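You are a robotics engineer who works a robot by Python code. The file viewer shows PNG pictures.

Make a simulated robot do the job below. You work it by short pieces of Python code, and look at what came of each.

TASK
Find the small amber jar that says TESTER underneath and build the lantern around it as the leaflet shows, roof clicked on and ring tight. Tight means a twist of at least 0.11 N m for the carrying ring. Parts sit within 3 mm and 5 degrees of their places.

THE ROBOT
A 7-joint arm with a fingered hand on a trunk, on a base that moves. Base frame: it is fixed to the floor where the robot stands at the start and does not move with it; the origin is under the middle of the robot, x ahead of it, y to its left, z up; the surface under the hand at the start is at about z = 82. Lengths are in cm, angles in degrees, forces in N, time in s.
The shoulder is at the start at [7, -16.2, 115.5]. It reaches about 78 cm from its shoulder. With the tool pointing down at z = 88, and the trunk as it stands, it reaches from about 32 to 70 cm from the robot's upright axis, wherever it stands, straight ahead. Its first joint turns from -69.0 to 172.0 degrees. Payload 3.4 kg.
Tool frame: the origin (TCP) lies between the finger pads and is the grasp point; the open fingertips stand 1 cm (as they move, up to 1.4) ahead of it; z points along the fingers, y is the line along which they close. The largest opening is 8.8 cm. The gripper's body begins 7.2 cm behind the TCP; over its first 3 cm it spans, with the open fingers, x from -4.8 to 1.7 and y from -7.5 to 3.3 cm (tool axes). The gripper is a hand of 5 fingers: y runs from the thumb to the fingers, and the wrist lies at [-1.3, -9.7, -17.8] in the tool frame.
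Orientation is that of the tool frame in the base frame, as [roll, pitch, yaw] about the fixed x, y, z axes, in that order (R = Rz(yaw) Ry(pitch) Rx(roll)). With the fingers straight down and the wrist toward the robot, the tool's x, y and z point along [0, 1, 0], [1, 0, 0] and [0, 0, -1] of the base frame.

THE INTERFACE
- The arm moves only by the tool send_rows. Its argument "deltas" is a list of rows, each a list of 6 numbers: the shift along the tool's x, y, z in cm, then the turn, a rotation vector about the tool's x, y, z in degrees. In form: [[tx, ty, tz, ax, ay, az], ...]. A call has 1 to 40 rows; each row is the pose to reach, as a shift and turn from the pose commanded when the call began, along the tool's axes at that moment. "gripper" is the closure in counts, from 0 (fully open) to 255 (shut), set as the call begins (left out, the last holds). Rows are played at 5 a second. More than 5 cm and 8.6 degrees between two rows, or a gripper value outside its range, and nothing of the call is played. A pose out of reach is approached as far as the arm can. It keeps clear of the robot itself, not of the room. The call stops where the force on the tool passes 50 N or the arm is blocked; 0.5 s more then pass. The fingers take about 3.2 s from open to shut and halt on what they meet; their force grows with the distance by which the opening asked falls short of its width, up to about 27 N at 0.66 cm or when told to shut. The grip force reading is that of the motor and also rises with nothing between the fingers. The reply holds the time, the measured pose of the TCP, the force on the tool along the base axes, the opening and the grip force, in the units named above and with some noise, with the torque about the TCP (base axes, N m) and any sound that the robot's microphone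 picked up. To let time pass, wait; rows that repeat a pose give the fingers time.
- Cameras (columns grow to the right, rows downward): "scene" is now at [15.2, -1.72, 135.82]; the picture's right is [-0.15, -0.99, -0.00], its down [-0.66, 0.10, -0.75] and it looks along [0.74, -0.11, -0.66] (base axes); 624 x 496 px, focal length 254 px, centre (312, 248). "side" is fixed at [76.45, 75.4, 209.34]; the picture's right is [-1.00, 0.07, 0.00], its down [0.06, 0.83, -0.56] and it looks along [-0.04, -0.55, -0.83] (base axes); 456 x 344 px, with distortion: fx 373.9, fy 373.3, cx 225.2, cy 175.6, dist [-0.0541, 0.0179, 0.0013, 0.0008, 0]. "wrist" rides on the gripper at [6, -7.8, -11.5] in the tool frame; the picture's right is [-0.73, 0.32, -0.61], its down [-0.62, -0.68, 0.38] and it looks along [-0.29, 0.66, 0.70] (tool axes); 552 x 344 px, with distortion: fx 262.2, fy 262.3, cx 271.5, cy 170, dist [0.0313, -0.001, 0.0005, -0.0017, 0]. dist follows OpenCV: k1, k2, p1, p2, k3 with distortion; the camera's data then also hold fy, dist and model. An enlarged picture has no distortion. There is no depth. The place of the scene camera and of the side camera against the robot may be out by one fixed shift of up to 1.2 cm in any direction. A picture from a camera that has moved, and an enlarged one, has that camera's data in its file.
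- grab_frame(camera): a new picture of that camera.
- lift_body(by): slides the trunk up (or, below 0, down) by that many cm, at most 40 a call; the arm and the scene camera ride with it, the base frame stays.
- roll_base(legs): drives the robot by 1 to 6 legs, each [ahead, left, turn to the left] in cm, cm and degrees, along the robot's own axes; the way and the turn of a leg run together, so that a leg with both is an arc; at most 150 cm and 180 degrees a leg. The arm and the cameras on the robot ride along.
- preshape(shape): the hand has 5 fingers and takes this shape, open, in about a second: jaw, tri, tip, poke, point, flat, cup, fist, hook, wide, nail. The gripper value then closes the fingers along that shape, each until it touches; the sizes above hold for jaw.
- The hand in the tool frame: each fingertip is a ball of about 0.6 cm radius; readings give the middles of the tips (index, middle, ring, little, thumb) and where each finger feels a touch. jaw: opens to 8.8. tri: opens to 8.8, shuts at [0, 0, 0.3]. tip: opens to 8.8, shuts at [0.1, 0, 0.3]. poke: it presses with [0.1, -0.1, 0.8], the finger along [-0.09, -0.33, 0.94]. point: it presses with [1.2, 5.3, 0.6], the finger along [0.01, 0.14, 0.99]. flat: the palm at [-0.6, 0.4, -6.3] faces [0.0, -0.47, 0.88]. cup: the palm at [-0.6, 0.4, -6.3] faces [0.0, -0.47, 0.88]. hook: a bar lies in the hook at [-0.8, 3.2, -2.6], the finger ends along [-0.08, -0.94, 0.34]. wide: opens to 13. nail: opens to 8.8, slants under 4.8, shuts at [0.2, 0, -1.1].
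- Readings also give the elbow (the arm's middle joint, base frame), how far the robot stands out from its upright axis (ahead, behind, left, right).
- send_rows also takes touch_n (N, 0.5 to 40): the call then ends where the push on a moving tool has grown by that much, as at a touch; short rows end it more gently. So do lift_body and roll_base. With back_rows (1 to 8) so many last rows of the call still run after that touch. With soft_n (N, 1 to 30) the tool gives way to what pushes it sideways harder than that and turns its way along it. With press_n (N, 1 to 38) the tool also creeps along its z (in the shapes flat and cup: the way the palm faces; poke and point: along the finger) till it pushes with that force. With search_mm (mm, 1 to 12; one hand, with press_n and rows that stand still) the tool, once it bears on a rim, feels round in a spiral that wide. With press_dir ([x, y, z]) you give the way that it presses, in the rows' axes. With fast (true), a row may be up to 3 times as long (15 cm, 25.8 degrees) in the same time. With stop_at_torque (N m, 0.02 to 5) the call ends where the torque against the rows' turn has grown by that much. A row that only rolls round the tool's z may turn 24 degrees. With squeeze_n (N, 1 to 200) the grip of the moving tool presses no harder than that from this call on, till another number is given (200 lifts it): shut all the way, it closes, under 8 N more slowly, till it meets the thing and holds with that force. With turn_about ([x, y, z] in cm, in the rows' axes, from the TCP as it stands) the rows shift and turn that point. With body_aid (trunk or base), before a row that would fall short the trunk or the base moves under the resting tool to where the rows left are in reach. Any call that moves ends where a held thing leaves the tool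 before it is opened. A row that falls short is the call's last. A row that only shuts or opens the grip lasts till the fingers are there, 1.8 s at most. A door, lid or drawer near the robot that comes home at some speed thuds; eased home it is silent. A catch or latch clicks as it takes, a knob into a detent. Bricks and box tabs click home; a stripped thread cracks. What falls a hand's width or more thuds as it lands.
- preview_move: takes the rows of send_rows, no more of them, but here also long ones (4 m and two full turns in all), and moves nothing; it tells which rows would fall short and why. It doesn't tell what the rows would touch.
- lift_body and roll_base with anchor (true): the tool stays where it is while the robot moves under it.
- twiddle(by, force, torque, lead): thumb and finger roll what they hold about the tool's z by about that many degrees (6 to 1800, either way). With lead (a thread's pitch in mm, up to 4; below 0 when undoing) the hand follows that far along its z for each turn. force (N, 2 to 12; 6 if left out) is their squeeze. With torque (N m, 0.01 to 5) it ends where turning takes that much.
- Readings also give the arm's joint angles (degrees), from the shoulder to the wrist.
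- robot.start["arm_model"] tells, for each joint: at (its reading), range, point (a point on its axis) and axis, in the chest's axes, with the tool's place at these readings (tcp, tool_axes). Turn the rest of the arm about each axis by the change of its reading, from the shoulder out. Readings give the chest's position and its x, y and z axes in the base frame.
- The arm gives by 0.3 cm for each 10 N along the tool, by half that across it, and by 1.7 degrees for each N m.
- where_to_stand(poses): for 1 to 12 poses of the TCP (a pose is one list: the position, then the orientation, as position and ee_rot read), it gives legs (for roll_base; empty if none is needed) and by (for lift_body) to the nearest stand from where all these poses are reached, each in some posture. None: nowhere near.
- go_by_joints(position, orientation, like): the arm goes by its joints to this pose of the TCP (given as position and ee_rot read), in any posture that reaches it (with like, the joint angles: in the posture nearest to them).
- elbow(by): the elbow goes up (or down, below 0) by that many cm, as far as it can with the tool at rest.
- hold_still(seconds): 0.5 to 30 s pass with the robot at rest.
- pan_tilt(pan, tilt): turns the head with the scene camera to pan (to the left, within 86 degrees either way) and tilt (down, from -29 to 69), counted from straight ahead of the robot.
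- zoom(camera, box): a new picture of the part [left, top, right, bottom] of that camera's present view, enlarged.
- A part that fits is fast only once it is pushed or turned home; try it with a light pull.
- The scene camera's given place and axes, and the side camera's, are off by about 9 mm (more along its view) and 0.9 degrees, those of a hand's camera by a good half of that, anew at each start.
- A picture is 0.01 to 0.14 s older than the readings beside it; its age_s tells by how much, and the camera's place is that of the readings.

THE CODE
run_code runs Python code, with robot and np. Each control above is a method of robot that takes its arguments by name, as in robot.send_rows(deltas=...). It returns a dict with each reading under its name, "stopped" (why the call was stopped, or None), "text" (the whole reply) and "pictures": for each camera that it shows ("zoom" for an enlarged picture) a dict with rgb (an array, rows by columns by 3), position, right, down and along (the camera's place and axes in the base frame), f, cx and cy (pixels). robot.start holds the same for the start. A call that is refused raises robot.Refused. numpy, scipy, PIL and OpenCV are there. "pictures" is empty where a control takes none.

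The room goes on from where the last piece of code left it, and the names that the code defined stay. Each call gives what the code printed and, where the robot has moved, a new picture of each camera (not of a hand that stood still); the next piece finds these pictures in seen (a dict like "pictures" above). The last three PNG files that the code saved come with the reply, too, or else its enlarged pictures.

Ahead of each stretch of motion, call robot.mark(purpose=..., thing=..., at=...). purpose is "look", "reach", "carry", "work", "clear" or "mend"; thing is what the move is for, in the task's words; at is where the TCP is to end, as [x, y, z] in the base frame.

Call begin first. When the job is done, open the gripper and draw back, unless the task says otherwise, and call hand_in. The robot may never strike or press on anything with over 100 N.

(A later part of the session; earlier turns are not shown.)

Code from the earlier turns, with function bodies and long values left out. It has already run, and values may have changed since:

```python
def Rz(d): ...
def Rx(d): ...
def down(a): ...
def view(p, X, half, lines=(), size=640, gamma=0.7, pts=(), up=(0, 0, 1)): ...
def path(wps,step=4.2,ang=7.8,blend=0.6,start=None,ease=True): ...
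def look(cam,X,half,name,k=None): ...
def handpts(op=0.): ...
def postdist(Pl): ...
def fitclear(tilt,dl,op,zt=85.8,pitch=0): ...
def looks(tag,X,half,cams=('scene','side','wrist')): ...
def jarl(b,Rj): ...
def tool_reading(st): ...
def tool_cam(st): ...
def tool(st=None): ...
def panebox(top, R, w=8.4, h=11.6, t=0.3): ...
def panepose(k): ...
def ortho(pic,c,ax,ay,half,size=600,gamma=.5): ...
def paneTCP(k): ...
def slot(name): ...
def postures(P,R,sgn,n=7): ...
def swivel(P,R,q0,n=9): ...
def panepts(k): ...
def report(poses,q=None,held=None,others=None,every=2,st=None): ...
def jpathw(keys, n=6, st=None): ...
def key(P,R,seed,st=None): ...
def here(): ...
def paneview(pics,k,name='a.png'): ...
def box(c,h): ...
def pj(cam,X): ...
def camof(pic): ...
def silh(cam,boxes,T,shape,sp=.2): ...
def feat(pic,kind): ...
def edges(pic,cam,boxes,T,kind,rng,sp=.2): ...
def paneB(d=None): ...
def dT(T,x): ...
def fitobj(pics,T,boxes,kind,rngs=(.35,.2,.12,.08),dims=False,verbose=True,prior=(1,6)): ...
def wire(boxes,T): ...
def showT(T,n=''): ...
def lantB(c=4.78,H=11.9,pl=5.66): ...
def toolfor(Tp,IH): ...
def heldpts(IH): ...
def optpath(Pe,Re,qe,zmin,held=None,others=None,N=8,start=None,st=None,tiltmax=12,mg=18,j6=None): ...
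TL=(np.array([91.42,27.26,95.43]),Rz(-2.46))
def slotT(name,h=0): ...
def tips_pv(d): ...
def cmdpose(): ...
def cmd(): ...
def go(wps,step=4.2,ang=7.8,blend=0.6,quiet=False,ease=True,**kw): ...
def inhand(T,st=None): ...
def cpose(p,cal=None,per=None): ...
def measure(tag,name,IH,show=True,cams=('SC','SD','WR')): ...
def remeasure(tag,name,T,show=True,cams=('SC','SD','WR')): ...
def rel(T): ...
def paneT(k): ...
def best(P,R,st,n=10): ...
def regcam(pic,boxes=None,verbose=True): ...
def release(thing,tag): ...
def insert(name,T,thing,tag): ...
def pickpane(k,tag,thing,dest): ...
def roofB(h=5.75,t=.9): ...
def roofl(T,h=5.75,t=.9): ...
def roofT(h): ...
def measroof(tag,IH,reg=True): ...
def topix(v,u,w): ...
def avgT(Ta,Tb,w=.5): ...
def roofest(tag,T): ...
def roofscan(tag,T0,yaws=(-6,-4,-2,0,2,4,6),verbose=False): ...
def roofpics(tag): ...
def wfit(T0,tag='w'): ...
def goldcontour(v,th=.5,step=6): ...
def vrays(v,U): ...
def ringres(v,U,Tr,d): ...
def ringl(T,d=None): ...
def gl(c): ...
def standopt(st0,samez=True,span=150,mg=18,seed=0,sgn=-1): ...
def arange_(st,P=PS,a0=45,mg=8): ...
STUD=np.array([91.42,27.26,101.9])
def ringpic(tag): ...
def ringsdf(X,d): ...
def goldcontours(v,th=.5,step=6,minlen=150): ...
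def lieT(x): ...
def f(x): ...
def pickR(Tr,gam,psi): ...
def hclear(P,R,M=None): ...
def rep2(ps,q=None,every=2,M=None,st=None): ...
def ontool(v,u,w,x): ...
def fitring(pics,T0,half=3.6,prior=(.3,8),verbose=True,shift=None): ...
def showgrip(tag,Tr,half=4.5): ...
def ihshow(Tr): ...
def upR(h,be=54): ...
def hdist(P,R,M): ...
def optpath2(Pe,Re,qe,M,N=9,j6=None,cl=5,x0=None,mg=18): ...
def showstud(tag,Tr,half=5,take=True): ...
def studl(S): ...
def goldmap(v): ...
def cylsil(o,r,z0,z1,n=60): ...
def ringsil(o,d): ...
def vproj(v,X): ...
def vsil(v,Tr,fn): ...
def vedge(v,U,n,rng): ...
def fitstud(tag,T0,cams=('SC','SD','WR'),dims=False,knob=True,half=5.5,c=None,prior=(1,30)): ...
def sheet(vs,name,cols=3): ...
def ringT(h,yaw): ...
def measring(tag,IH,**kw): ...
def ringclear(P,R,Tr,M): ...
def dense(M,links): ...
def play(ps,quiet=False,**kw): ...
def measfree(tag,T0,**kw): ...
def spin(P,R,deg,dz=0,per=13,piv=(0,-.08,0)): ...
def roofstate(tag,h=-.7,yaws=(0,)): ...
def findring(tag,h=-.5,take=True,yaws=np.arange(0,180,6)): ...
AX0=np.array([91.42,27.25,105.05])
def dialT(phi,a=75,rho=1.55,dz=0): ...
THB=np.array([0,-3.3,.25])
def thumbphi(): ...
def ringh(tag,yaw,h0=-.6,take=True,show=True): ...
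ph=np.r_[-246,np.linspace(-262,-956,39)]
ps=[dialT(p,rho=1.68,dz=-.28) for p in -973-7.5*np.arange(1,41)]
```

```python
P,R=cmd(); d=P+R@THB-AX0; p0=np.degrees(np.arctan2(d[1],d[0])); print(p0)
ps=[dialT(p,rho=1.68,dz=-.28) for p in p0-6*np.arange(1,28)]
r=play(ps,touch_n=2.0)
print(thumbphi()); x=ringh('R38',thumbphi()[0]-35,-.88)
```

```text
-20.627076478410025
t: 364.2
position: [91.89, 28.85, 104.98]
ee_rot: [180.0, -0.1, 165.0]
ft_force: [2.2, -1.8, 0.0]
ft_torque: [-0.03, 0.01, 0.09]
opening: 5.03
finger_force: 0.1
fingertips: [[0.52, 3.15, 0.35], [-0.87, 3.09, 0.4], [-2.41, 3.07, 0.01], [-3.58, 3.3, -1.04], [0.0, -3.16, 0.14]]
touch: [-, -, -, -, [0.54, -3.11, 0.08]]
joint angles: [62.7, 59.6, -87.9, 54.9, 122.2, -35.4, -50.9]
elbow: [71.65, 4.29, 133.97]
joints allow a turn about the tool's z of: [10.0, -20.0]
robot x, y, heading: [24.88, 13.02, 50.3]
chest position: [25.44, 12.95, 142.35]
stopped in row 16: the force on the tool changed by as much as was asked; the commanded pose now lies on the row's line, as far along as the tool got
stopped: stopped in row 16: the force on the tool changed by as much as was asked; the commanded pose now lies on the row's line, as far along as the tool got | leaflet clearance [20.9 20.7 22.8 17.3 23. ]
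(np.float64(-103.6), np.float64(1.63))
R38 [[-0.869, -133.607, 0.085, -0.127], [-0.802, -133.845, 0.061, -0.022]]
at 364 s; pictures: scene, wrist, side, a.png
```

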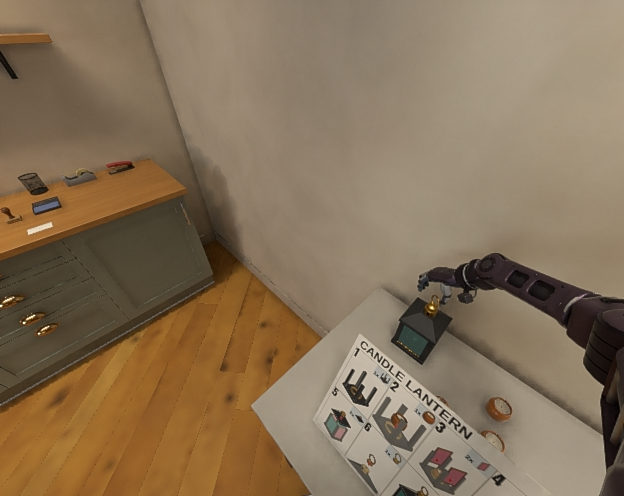

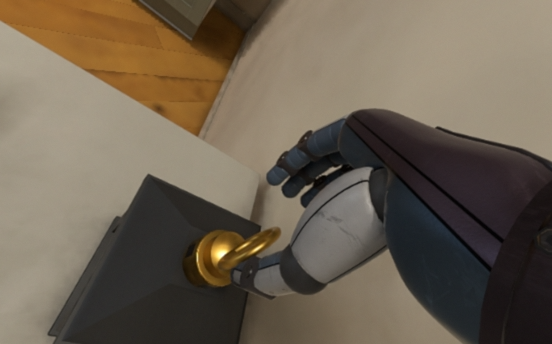

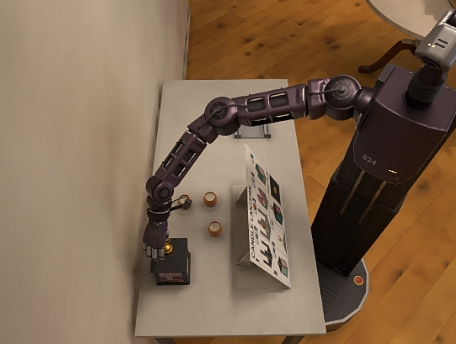

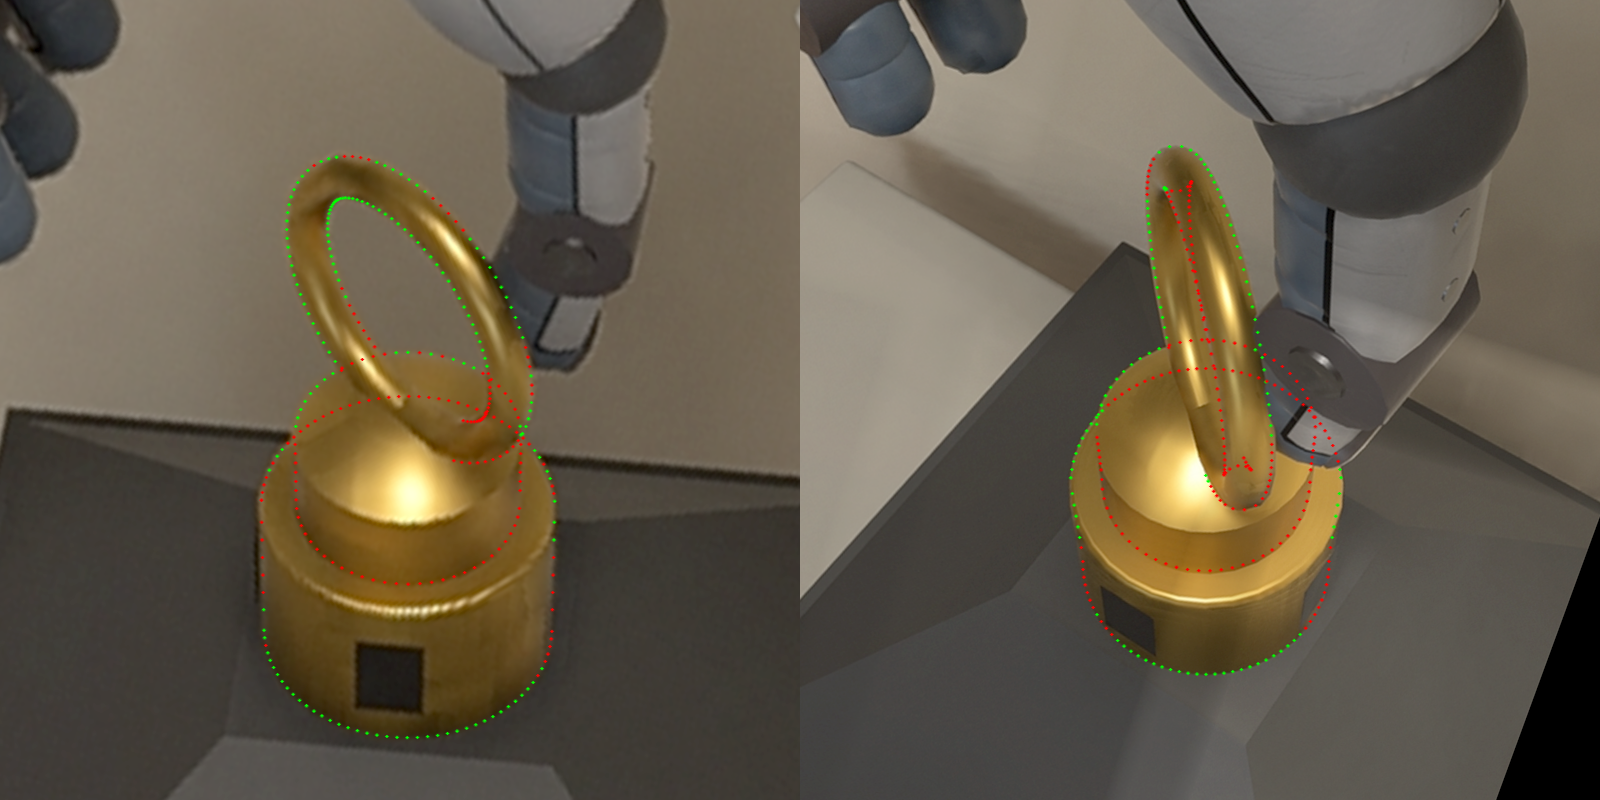

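```python
def dialon(n,per=4,tn=1.5):
    P,R=cmd(); d=P+R@THB-AX0; p0=np.degrees(np.arctan2(d[1],d[0]))
    ps=[dialT(p,rho=1.72,dz=-.28) for p in p0-per*np.arange(1,n+1)]; ps+=[ps[-1]]*3
    r=play(ps,touch_n=tn,quiet=True); print(round(p0),r['ft_force'],r.get('mean force'),r['ft_torque'],r['stopped'],r.get('heard'),thumbphi())
dialon(4); x=ringh('R39',thumbphi()[0]-28,-.88)
```

```text
-106 [0.1, -1.2, 0.0] None [0.02, -0.02, 0.04] stopped in row 3: the force on the tool changed by as much as was asked; the commanded pose now lies on the row's line, as far along as the tool got pop (np.float64(-106.0), np.float64(1.68))
R39 [[-0.973, -136.066, -0.026, -0.113], [-0.941, -136.417, -0.14, 0.003]]
at 365 s; pictures: scene, wrist, side, a.png
```

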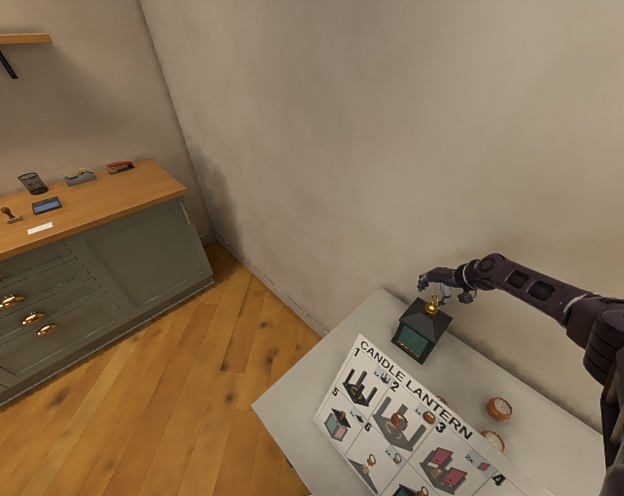

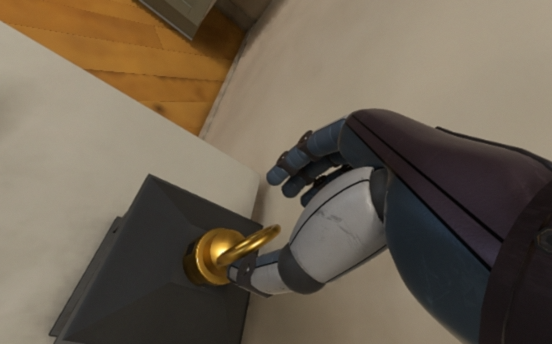

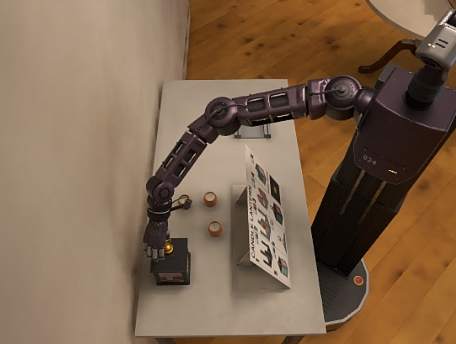

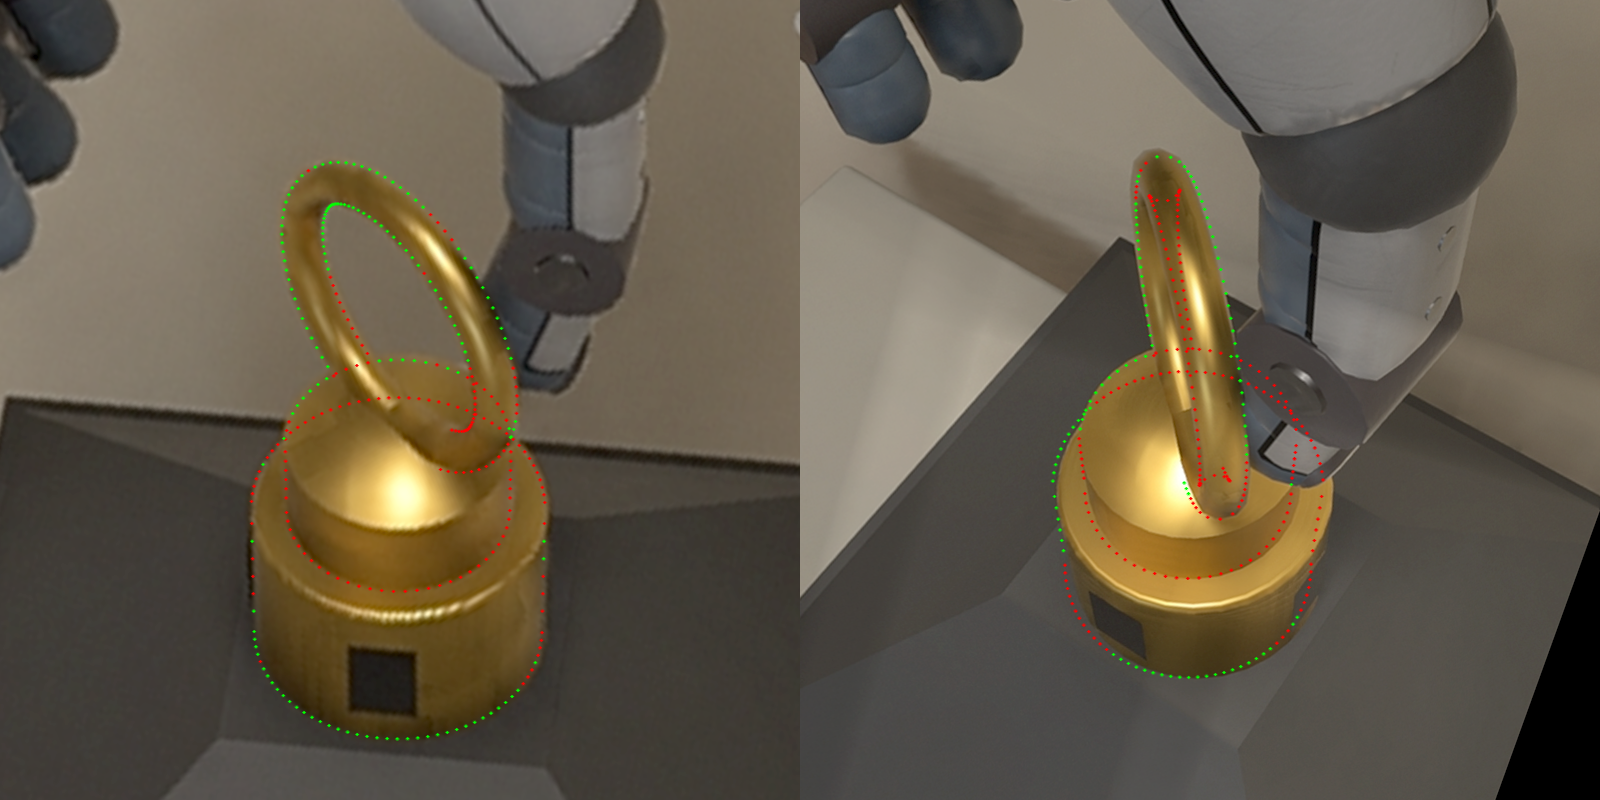

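```python
Tx=roofstate('71',-.6)
Rk=down(85); Pk=np.array([91.42,27.25,100.3])-Rk@[-.2,.08,0]
robot.mark(purpose='mend',thing='roof',at=Pk.round(1).tolist())
r=go([(Pk+[0,0,4.0],Rk),(Pk,Rk)],step=.5,ang=2.5,touch_n=2.5,blend=.3)
P,R=tool(); print('knob in tool',R.T@(STUD-[0,0,.85]-P))
Tx=roofstate('72',-.6); look('wrist',STUD,6,'WR72',4); sheet([view('WR72',STUD,5,studl(STUD),700)],'a.png')
```

```text
roof [-0.07 -0.02 -0.52] [ 0.27 -1.27  0.29] score 178
t: 368.5
position: [91.28, 27.16, 100.24]
ee_rot: [-179.9, 0.0, 175.0]
ft_force: [0.4, 0.4, 0.4]
ft_torque: [-0.01, 0.0, 0.03]
opening: 5.0
finger_force: 0.0
fingertips: [[0.52, 3.15, 0.35], [-0.87, 3.09, 0.4], [-2.41, 3.07, 0.01], [-3.58, 3.3, -1.04], [0.04, -3.15, 0.16]]
joint angles: [53.5, 51.8, -77.1, 37.3, 130.8, -45.6, -76.7]
elbow: [70.48, 7.09, 130.34]
joints allow a turn about the tool's z of: [20.0, 0.0]
robot x, y, heading: [24.88, 13.02, 50.3]
chest position: [25.38, 12.97, 142.35]
stopped: None | leaflet clearance [16.7 16.8 22.1 16.4 23.3]
knob in tool [-0.13  0.11 -0.81]
roof [-0.05 -0.02 -0.54] [ 0.53 -0.01  0.22] score 211
at 369 s; pictures: scene, wrist, side, b.png, a.png
```

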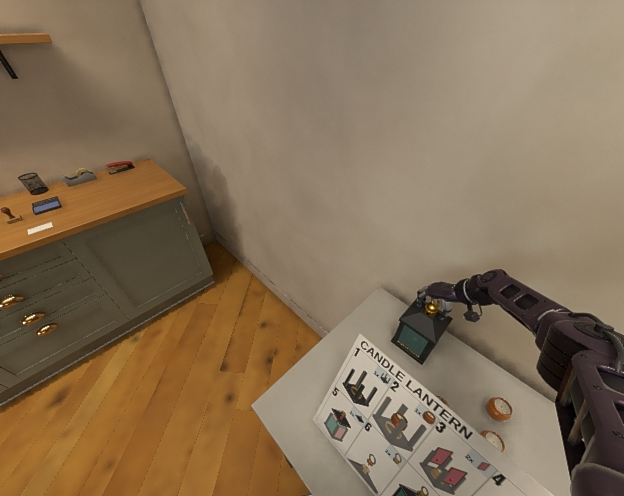

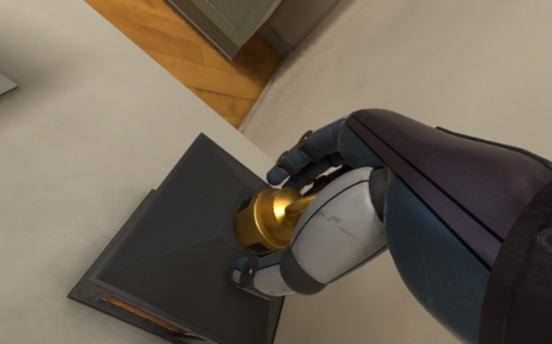

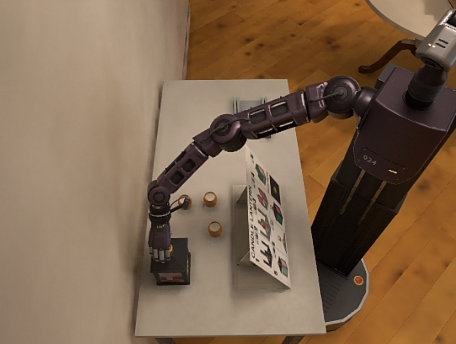

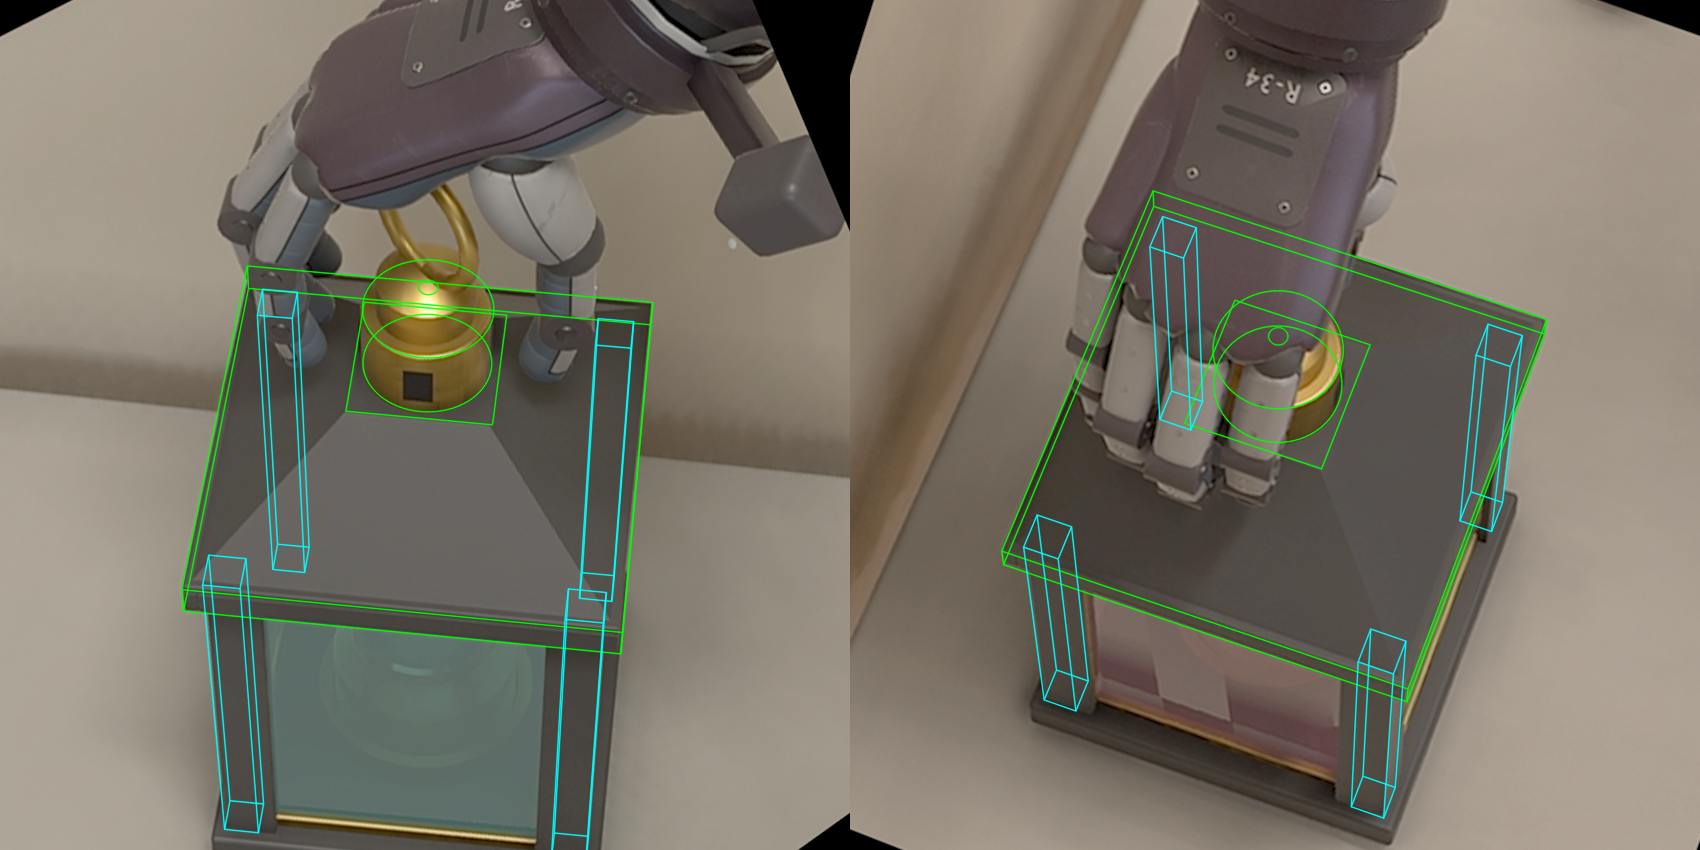

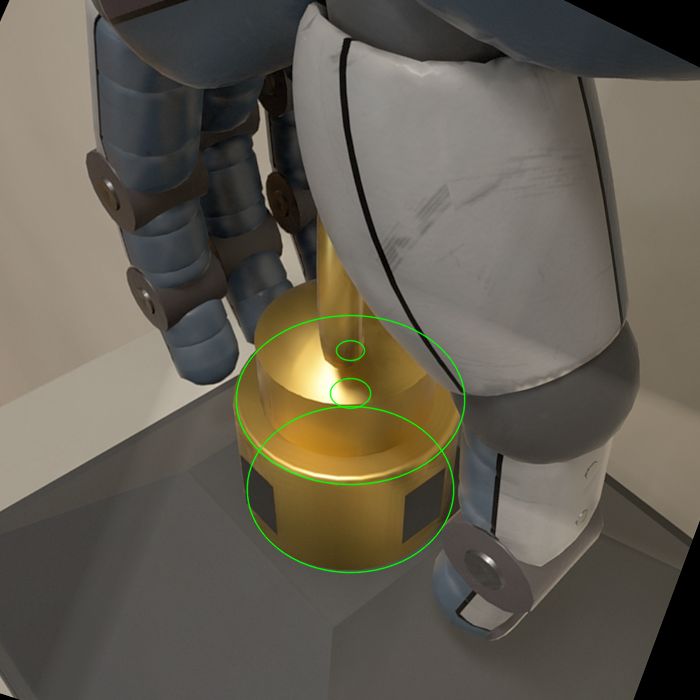

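```python
P,R=cmd()
r=play([(P+[-.04,.02,0],R)]*5,gripper=255,squeeze_n=20)
tc=r['touch']; good=all(tc[i] is not None for i in(0,1,4)) and r['stopped'] is None
if good:
    P,R=cmd(); piv=(-.18,.05,0)
    ps=path([(P+[0,0,1.3],R)],.45,5,.5,(P,R),False)+spin(P+[0,0,1.5],R,90,0,per=7,piv=piv)
    ps+=[(ps[-1][0]-[0,0,z],ps[-1][1]) for z in(.25,.5)]
    r=play(ps)
    Tx=roofstate('73',.45,(-6,-3,0,3,6))
```

```text
t: 370.7
position: [91.18, 27.21, 100.37]
ee_rot: [-179.9, 0.0, 175.0]
ft_force: [-0.2, 0.3, -0.2]
mean force: [-0.21, -0.15, -0.11]
ft_torque: [0.01, 0.01, 0.03]
opening: 2.38
finger_force: 13.8
fingertips: [[0.57, 1.74, 0.33], [-1.02, 1.93, 0.32], [-2.27, 1.13, 0.06], [-3.61, 1.29, -1.06], [0.0, -2.12, 0.19]]
touch: [[0.35, 1.53, 0.42], [-0.78, 1.5, 0.32], -, -, [-0.03, -1.75, 0.18]]
joint angles: [53.5, 52.3, -77.3, 38.3, 130.6, -45.2, -76.1]
elbow: [70.66, 6.88, 130.17]
joints allow a turn about the tool's z of: [20.0, -10.0]
robot x, y, heading: [24.88, 13.02, 50.3]
chest position: [25.37, 12.97, 142.35]
stopped: None | leaflet clearance [16.8 16.9 22.  16.3 23.2]
t: 375.1
position: [91.29, 27.47, 101.25]
ee_rot: [179.9, 0.2, 84.8]
ft_force: [-0.2, -0.8, -2.2]
ft_torque: [0.02, -0.01, 0.02]
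opening: 2.15
finger_force: 20.4
fingertips: [[0.49, 1.79, 0.28], [-1.02, 1.93, 0.32], [-2.27, 1.13, 0.06], [-3.61, 1.29, -1.06], [-0.23, -1.97, 0.13]]
touch: [[0.29, 1.51, 0.29], [-0.81, 1.57, 0.36], -, -, [-0.1, -1.71, 0.25]]
joint angles: [64.4, 54.2, -98.0, 72.2, 39.2, -57.5, 100.9]
elbow: [71.52, 7.34, 133.14]
joints allow a turn about the tool's z of: [60.0, -50.0]
robot x, y, heading: [24.88, 13.02, 50.3]
chest position: [25.41, 13.05, 142.42]
stopped: None | leaflet clearance [19.9 13.7 14.7 14.8 19.1]
roof [-0.17 -0.    0.54] [1.13 0.16 0.38] score 156
at 375 s; pictures: scene, wrist, side, b.png
```

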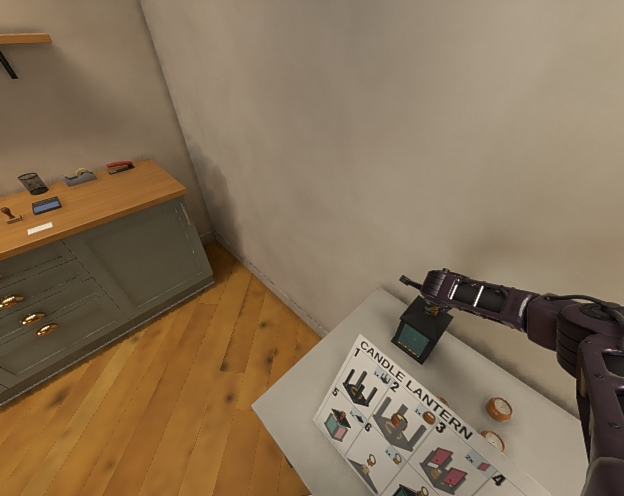

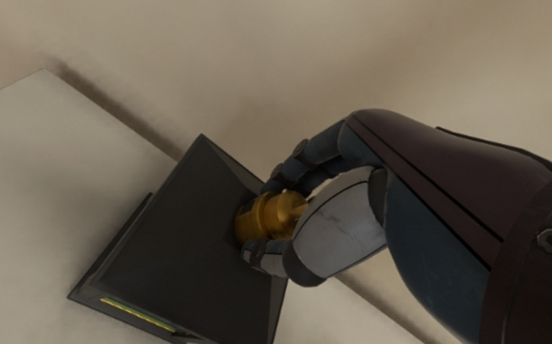

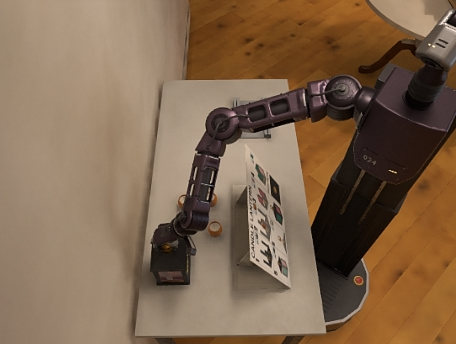

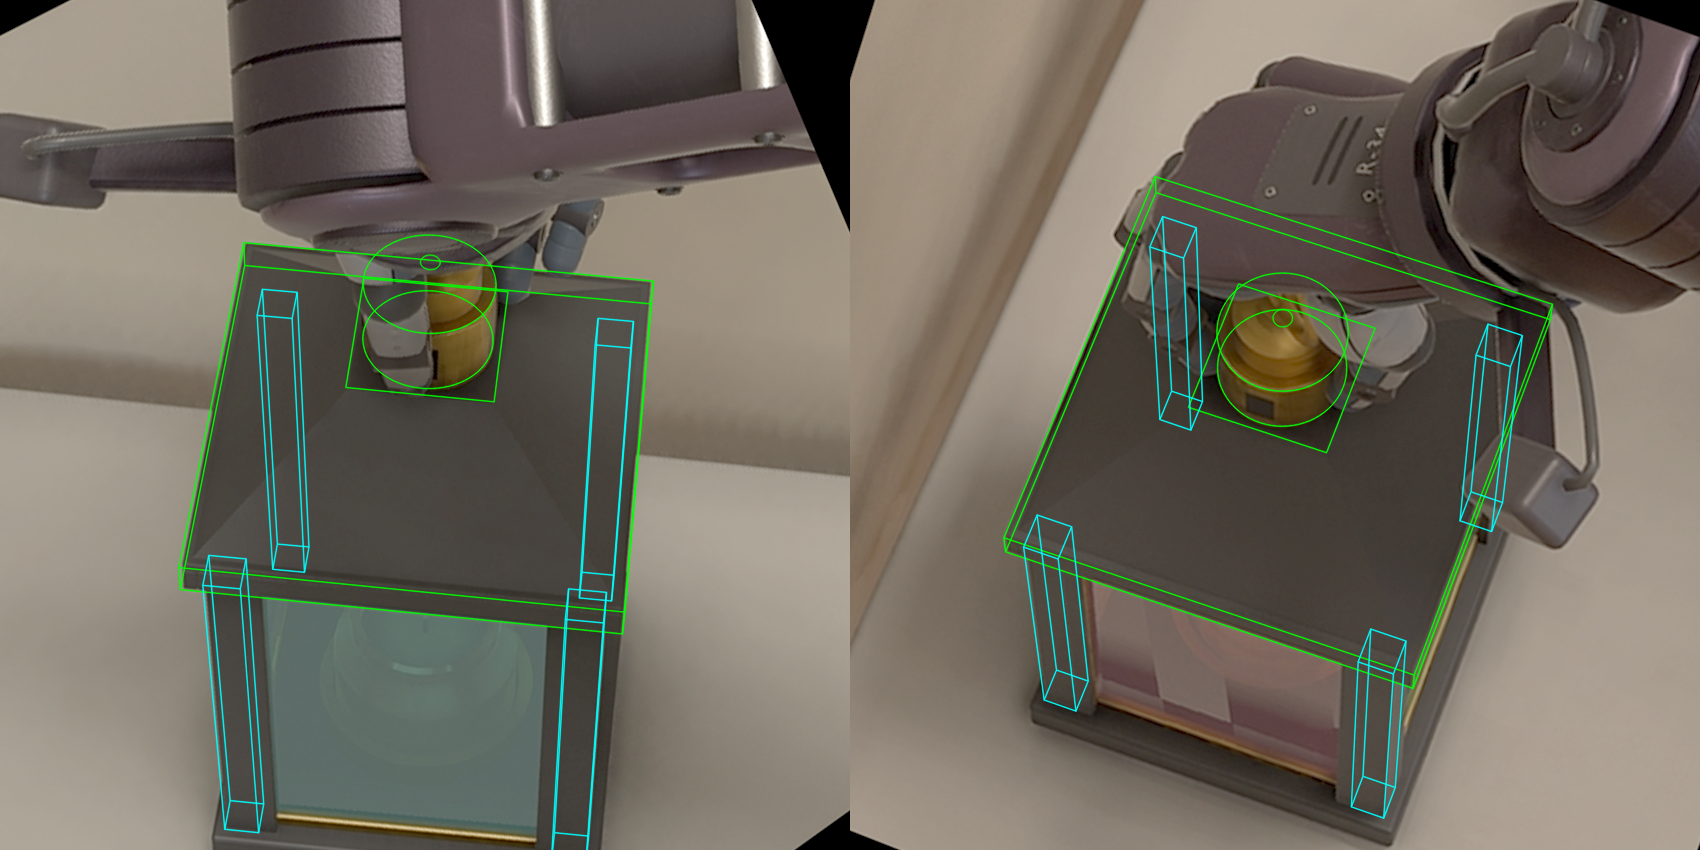

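```python
IHR=rel(Tx); TS=lambda h:(TL[0]+[-.03,-.02,h],Rx(.4)@Rz(.15)@TL[1])
r=go([toolfor(TS(.35),IHR),toolfor(TS(-.35),IHR)],step=.2,ang=.5,blend=.1,ease=False)
Tx=roofstate('74',-.3,(-2,0,2))
```

```text
t: 376.5
position: [91.52, 27.55, 100.56]
ee_rot: [179.9, 1.0, 84.8]
ft_force: [0.3, 0.8, -3.1]
ft_torque: [-0.02, 0.01, -0.03]
opening: 2.19
finger_force: 19.9
fingertips: [[0.61, 1.87, 0.26], [-1.02, 1.93, 0.32], [-2.27, 1.13, 0.06], [-3.61, 1.29, -1.06], [-0.23, -1.97, 0.13]]
touch: [[0.36, 1.51, 0.29], [-0.76, 1.6, 0.43], -, -, [-0.1, -1.65, 0.24]]
joint angles: [63.6, 52.7, -98.0, 69.7, 39.4, -56.8, 100.3]
elbow: [71.5, 7.87, 132.75]
joints allow a turn about the tool's z of: [50.0, -50.0]
robot x, y, heading: [24.88, 13.02, 50.3]
chest position: [25.41, 13.05, 142.42]
stopped: None | leaflet clearance [19.4 13.3 14.3 14.6 19.3]
roof [-0.04 -0.09 -0.24] [-0.31  0.38  0.89] score 179
at 377 s; pictures: scene, wrist, side, b.png
```

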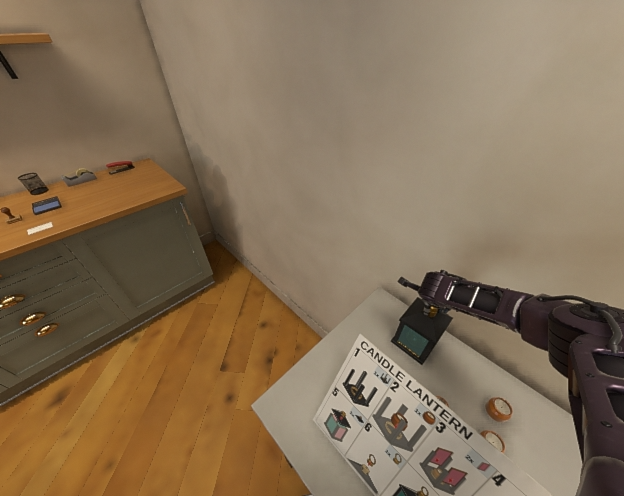

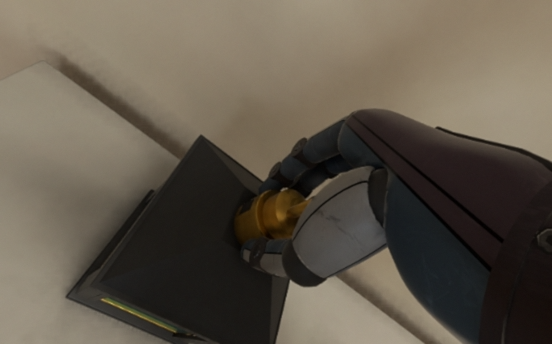

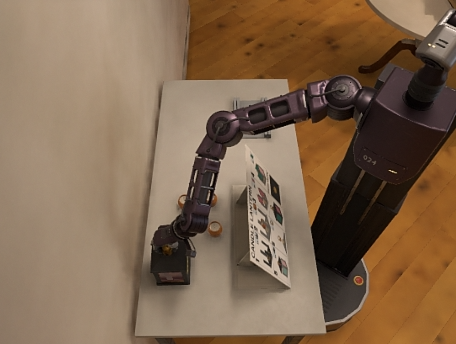

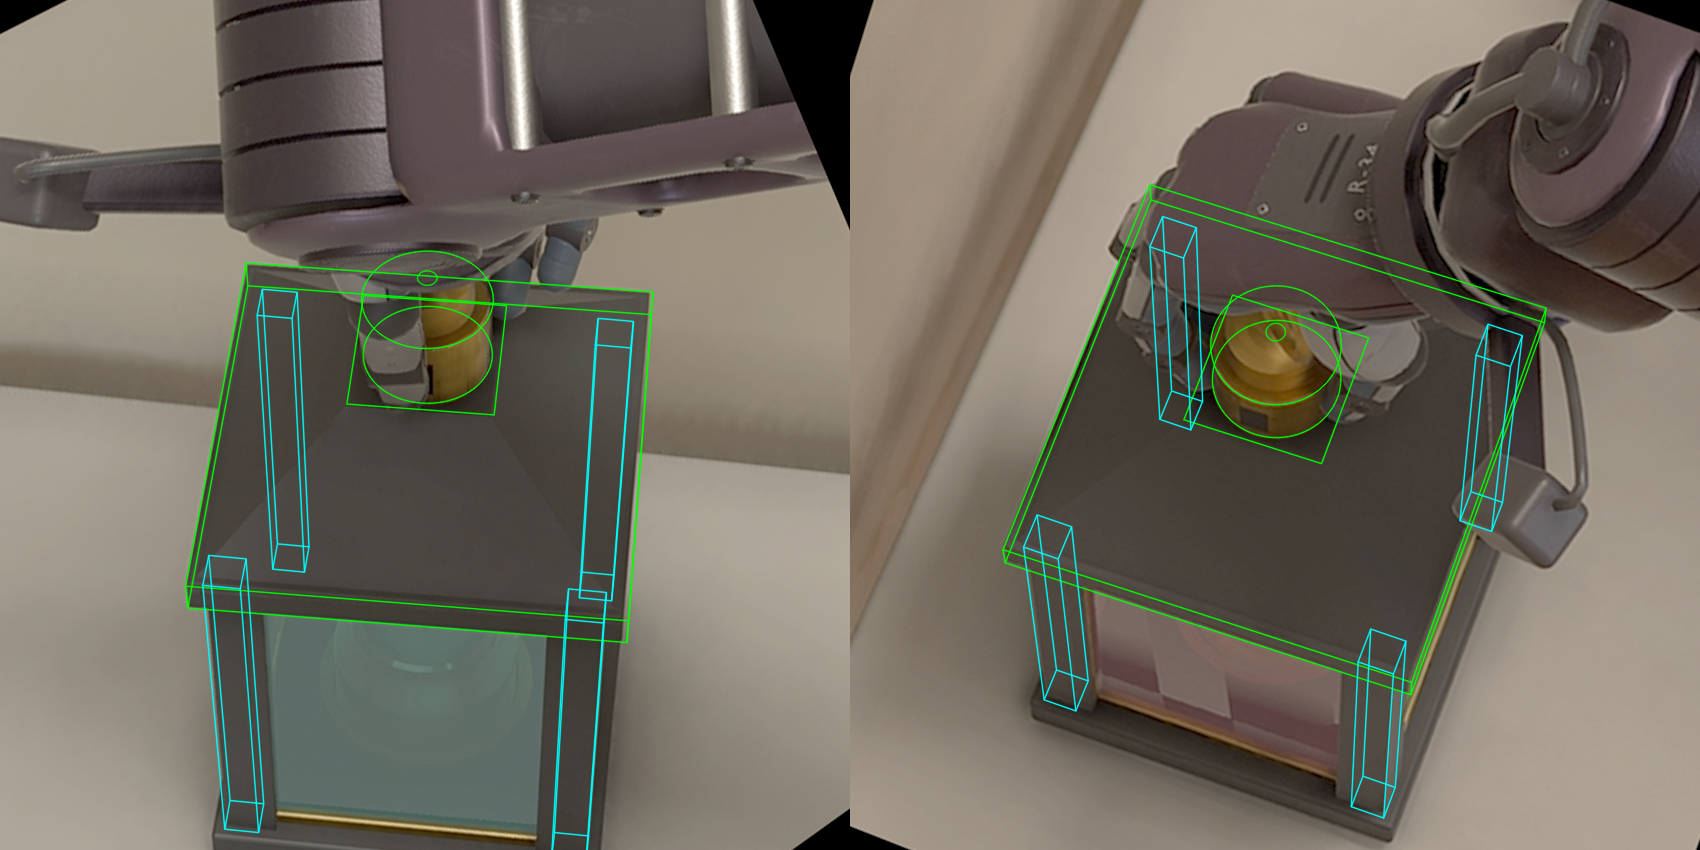

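```python
P,R=cmd(); Pk0=P.copy(); Rn=Rx(.4)@Rz(-.5)@R
r=go([(P+[.03,0,-1.1],Rn)],step=.14,ease=False,touch_n=17)
Tx=roofstate('75',-.65)
```

```text
t: 378.4
position: [91.36, 27.44, 99.98]
ee_rot: [179.6, 0.3, 84.5]
ft_force: [0.1, -0.8, 13.6]
ft_torque: [-0.03, -0.03, 0.04]
opening: 2.17
finger_force: 20.3
fingertips: [[0.61, 1.87, 0.26], [-0.91, 1.92, 0.45], [-2.27, 1.13, 0.06], [-3.61, 1.29, -1.06], [0.01, -1.95, 0.21]]
touch: [[0.47, 1.44, 0.36], [-0.83, 1.52, 0.39], -, -, [-0.17, -1.64, 0.14]]
joint angles: [64.1, 52.1, -100.3, 68.4, 39.5, -55.0, 102.1]
elbow: [71.54, 8.11, 132.73]
joints allow a turn about the tool's z of: [50.0, -50.0]
robot x, y, heading: [24.88, 13.02, 50.3]
chest position: [25.1, 12.99, 142.41]
heard: snap
stopped: None | leaflet clearance [19.2 12.8 13.8 14.4 19.3]
roof [-0.03 -0.03 -0.54] [-0.12  0.3   0.62] score 125
at 378 s; pictures: scene, wrist, side, b.png
```

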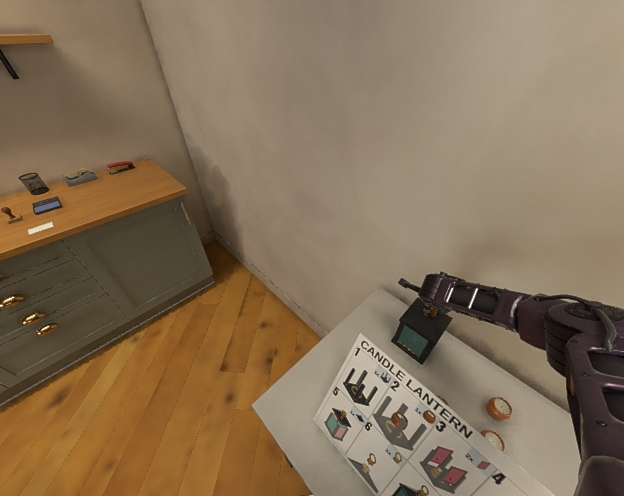

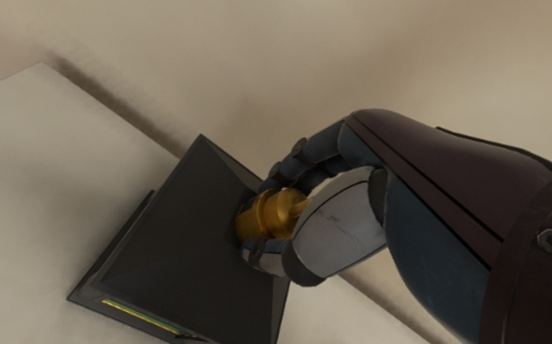

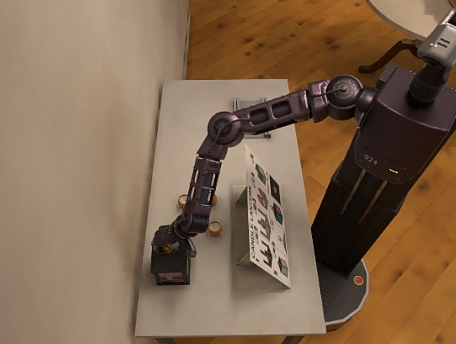

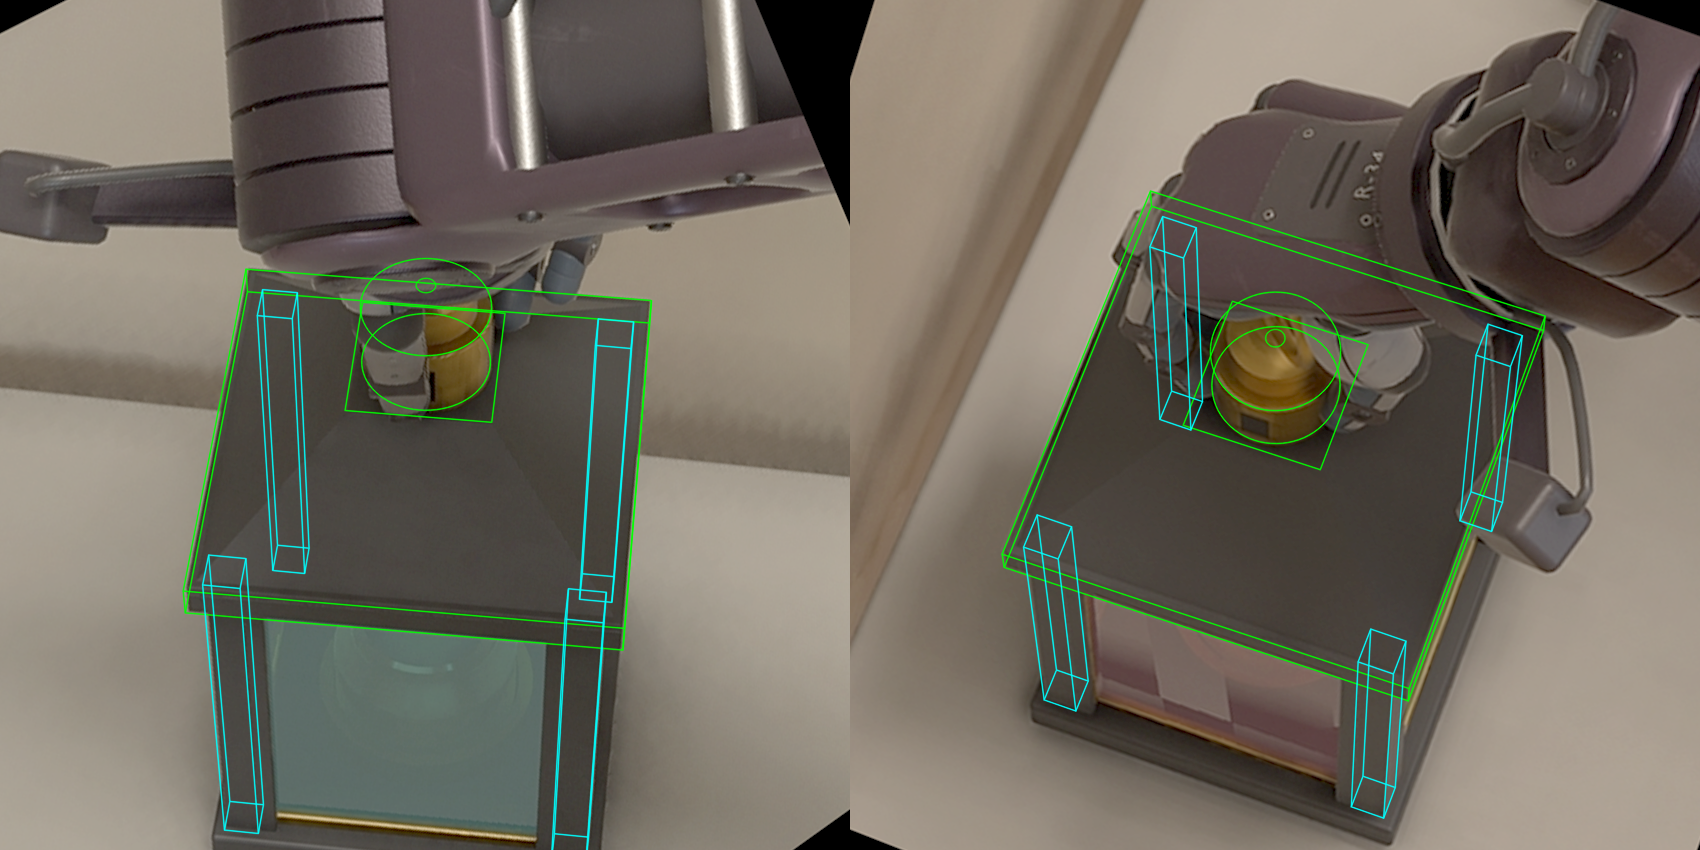

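```python
P,R=cmd()
ps=path([(P+[.0,0,1.22],R)],.25,5,.5,(P,R),False); ps+=[ps[-1]]*2
r=play(ps)
ok=r['mean force'][2]<-2.8 and 'heard' not in r['text']; print('holds',ok)
Rt=down(44); Pt=np.array([91.42,27.25,105.25])+Rt@[1.15,0.03,0]
def totighten():
    P,R=cmd(); Pn=P-[0,0,.15]
    robot.mark(purpose='reach',thing='carrying ring',at=Pt.round(1).tolist())
    ps=[(Pn,R)]*3+path([(Pn+[0,0,2.5],down(15)),(Pt,Rt)],1.2,7,.6,(Pn,R),True)
    r=play(ps,gripper=125); x=ringh('R40',134,-.88); roofstate('76',-.68)
if ok: totighten()
```

```text
t: 379.8
position: [91.34, 27.31, 100.26]
ee_rot: [-180.0, 0.5, 84.5]
ft_force: [-0.9, -1.0, -6.2]
mean force: [-0.75, 0.0, -5.94]
ft_torque: [0.01, -0.02, 0.07]
opening: 2.11
finger_force: 19.8
fingertips: [[0.55, 1.84, 0.48], [-0.91, 1.92, 0.45], [-2.27, 1.13, 0.06], [-3.61, 1.29, -1.06], [0.01, -1.95, 0.21]]
touch: [[0.41, 1.44, 0.35], [-0.79, 1.61, 0.42], -, -, [0.01, -1.71, 0.18]]
joint angles: [64.5, 52.9, -100.1, 70.1, 39.6, -56.1, 101.9]
elbow: [71.34, 8.09, 132.89]
joints allow a turn about the tool's z of: [50.0, -50.0]
robot x, y, heading: [24.88, 13.02, 50.3]
chest position: [25.52, 12.99, 142.31]
stopped: None | leaflet clearance [19.5 13.2 14.2 14.7 19.4]
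holds True
t: 382.8
position: [90.66, 28.16, 105.23]
ee_rot: [179.9, -0.1, 133.9]
ft_force: [0.7, -0.1, 0.4]
ft_torque: [-0.01, 0.03, 0.02]
opening: 4.47
finger_force: 0.0
fingertips: [[0.53, 2.79, 0.32], [-0.84, 2.8, 0.32], [-2.26, 2.77, 0.05], [-3.54, 2.99, -0.97], [0.04, -3.04, 0.25]]
joint angles: [75.4, 65.1, -109.9, 77.5, 60.5, -23.8, 44.1]
elbow: [71.87, 2.21, 137.51]
joints allow a turn about the tool's z of: [110.0, 0.0]
robot x, y, heading: [24.88, 13.02, 50.3]
chest position: [25.42, 12.82, 142.39]
stopped: None | leaflet clearance [24.1 18.8 19.5 14.1 19.6]
R40 [[-0.84, 134.938, 0.094, -0.12], [-0.848, 135.2, -0.051, -0.04]]
roof [-0.02 -0.04 -0.65] [0.25 0.06 0.85] score 206
at 383 s; pictures: scene, wrist, side, a.png, b.png
```

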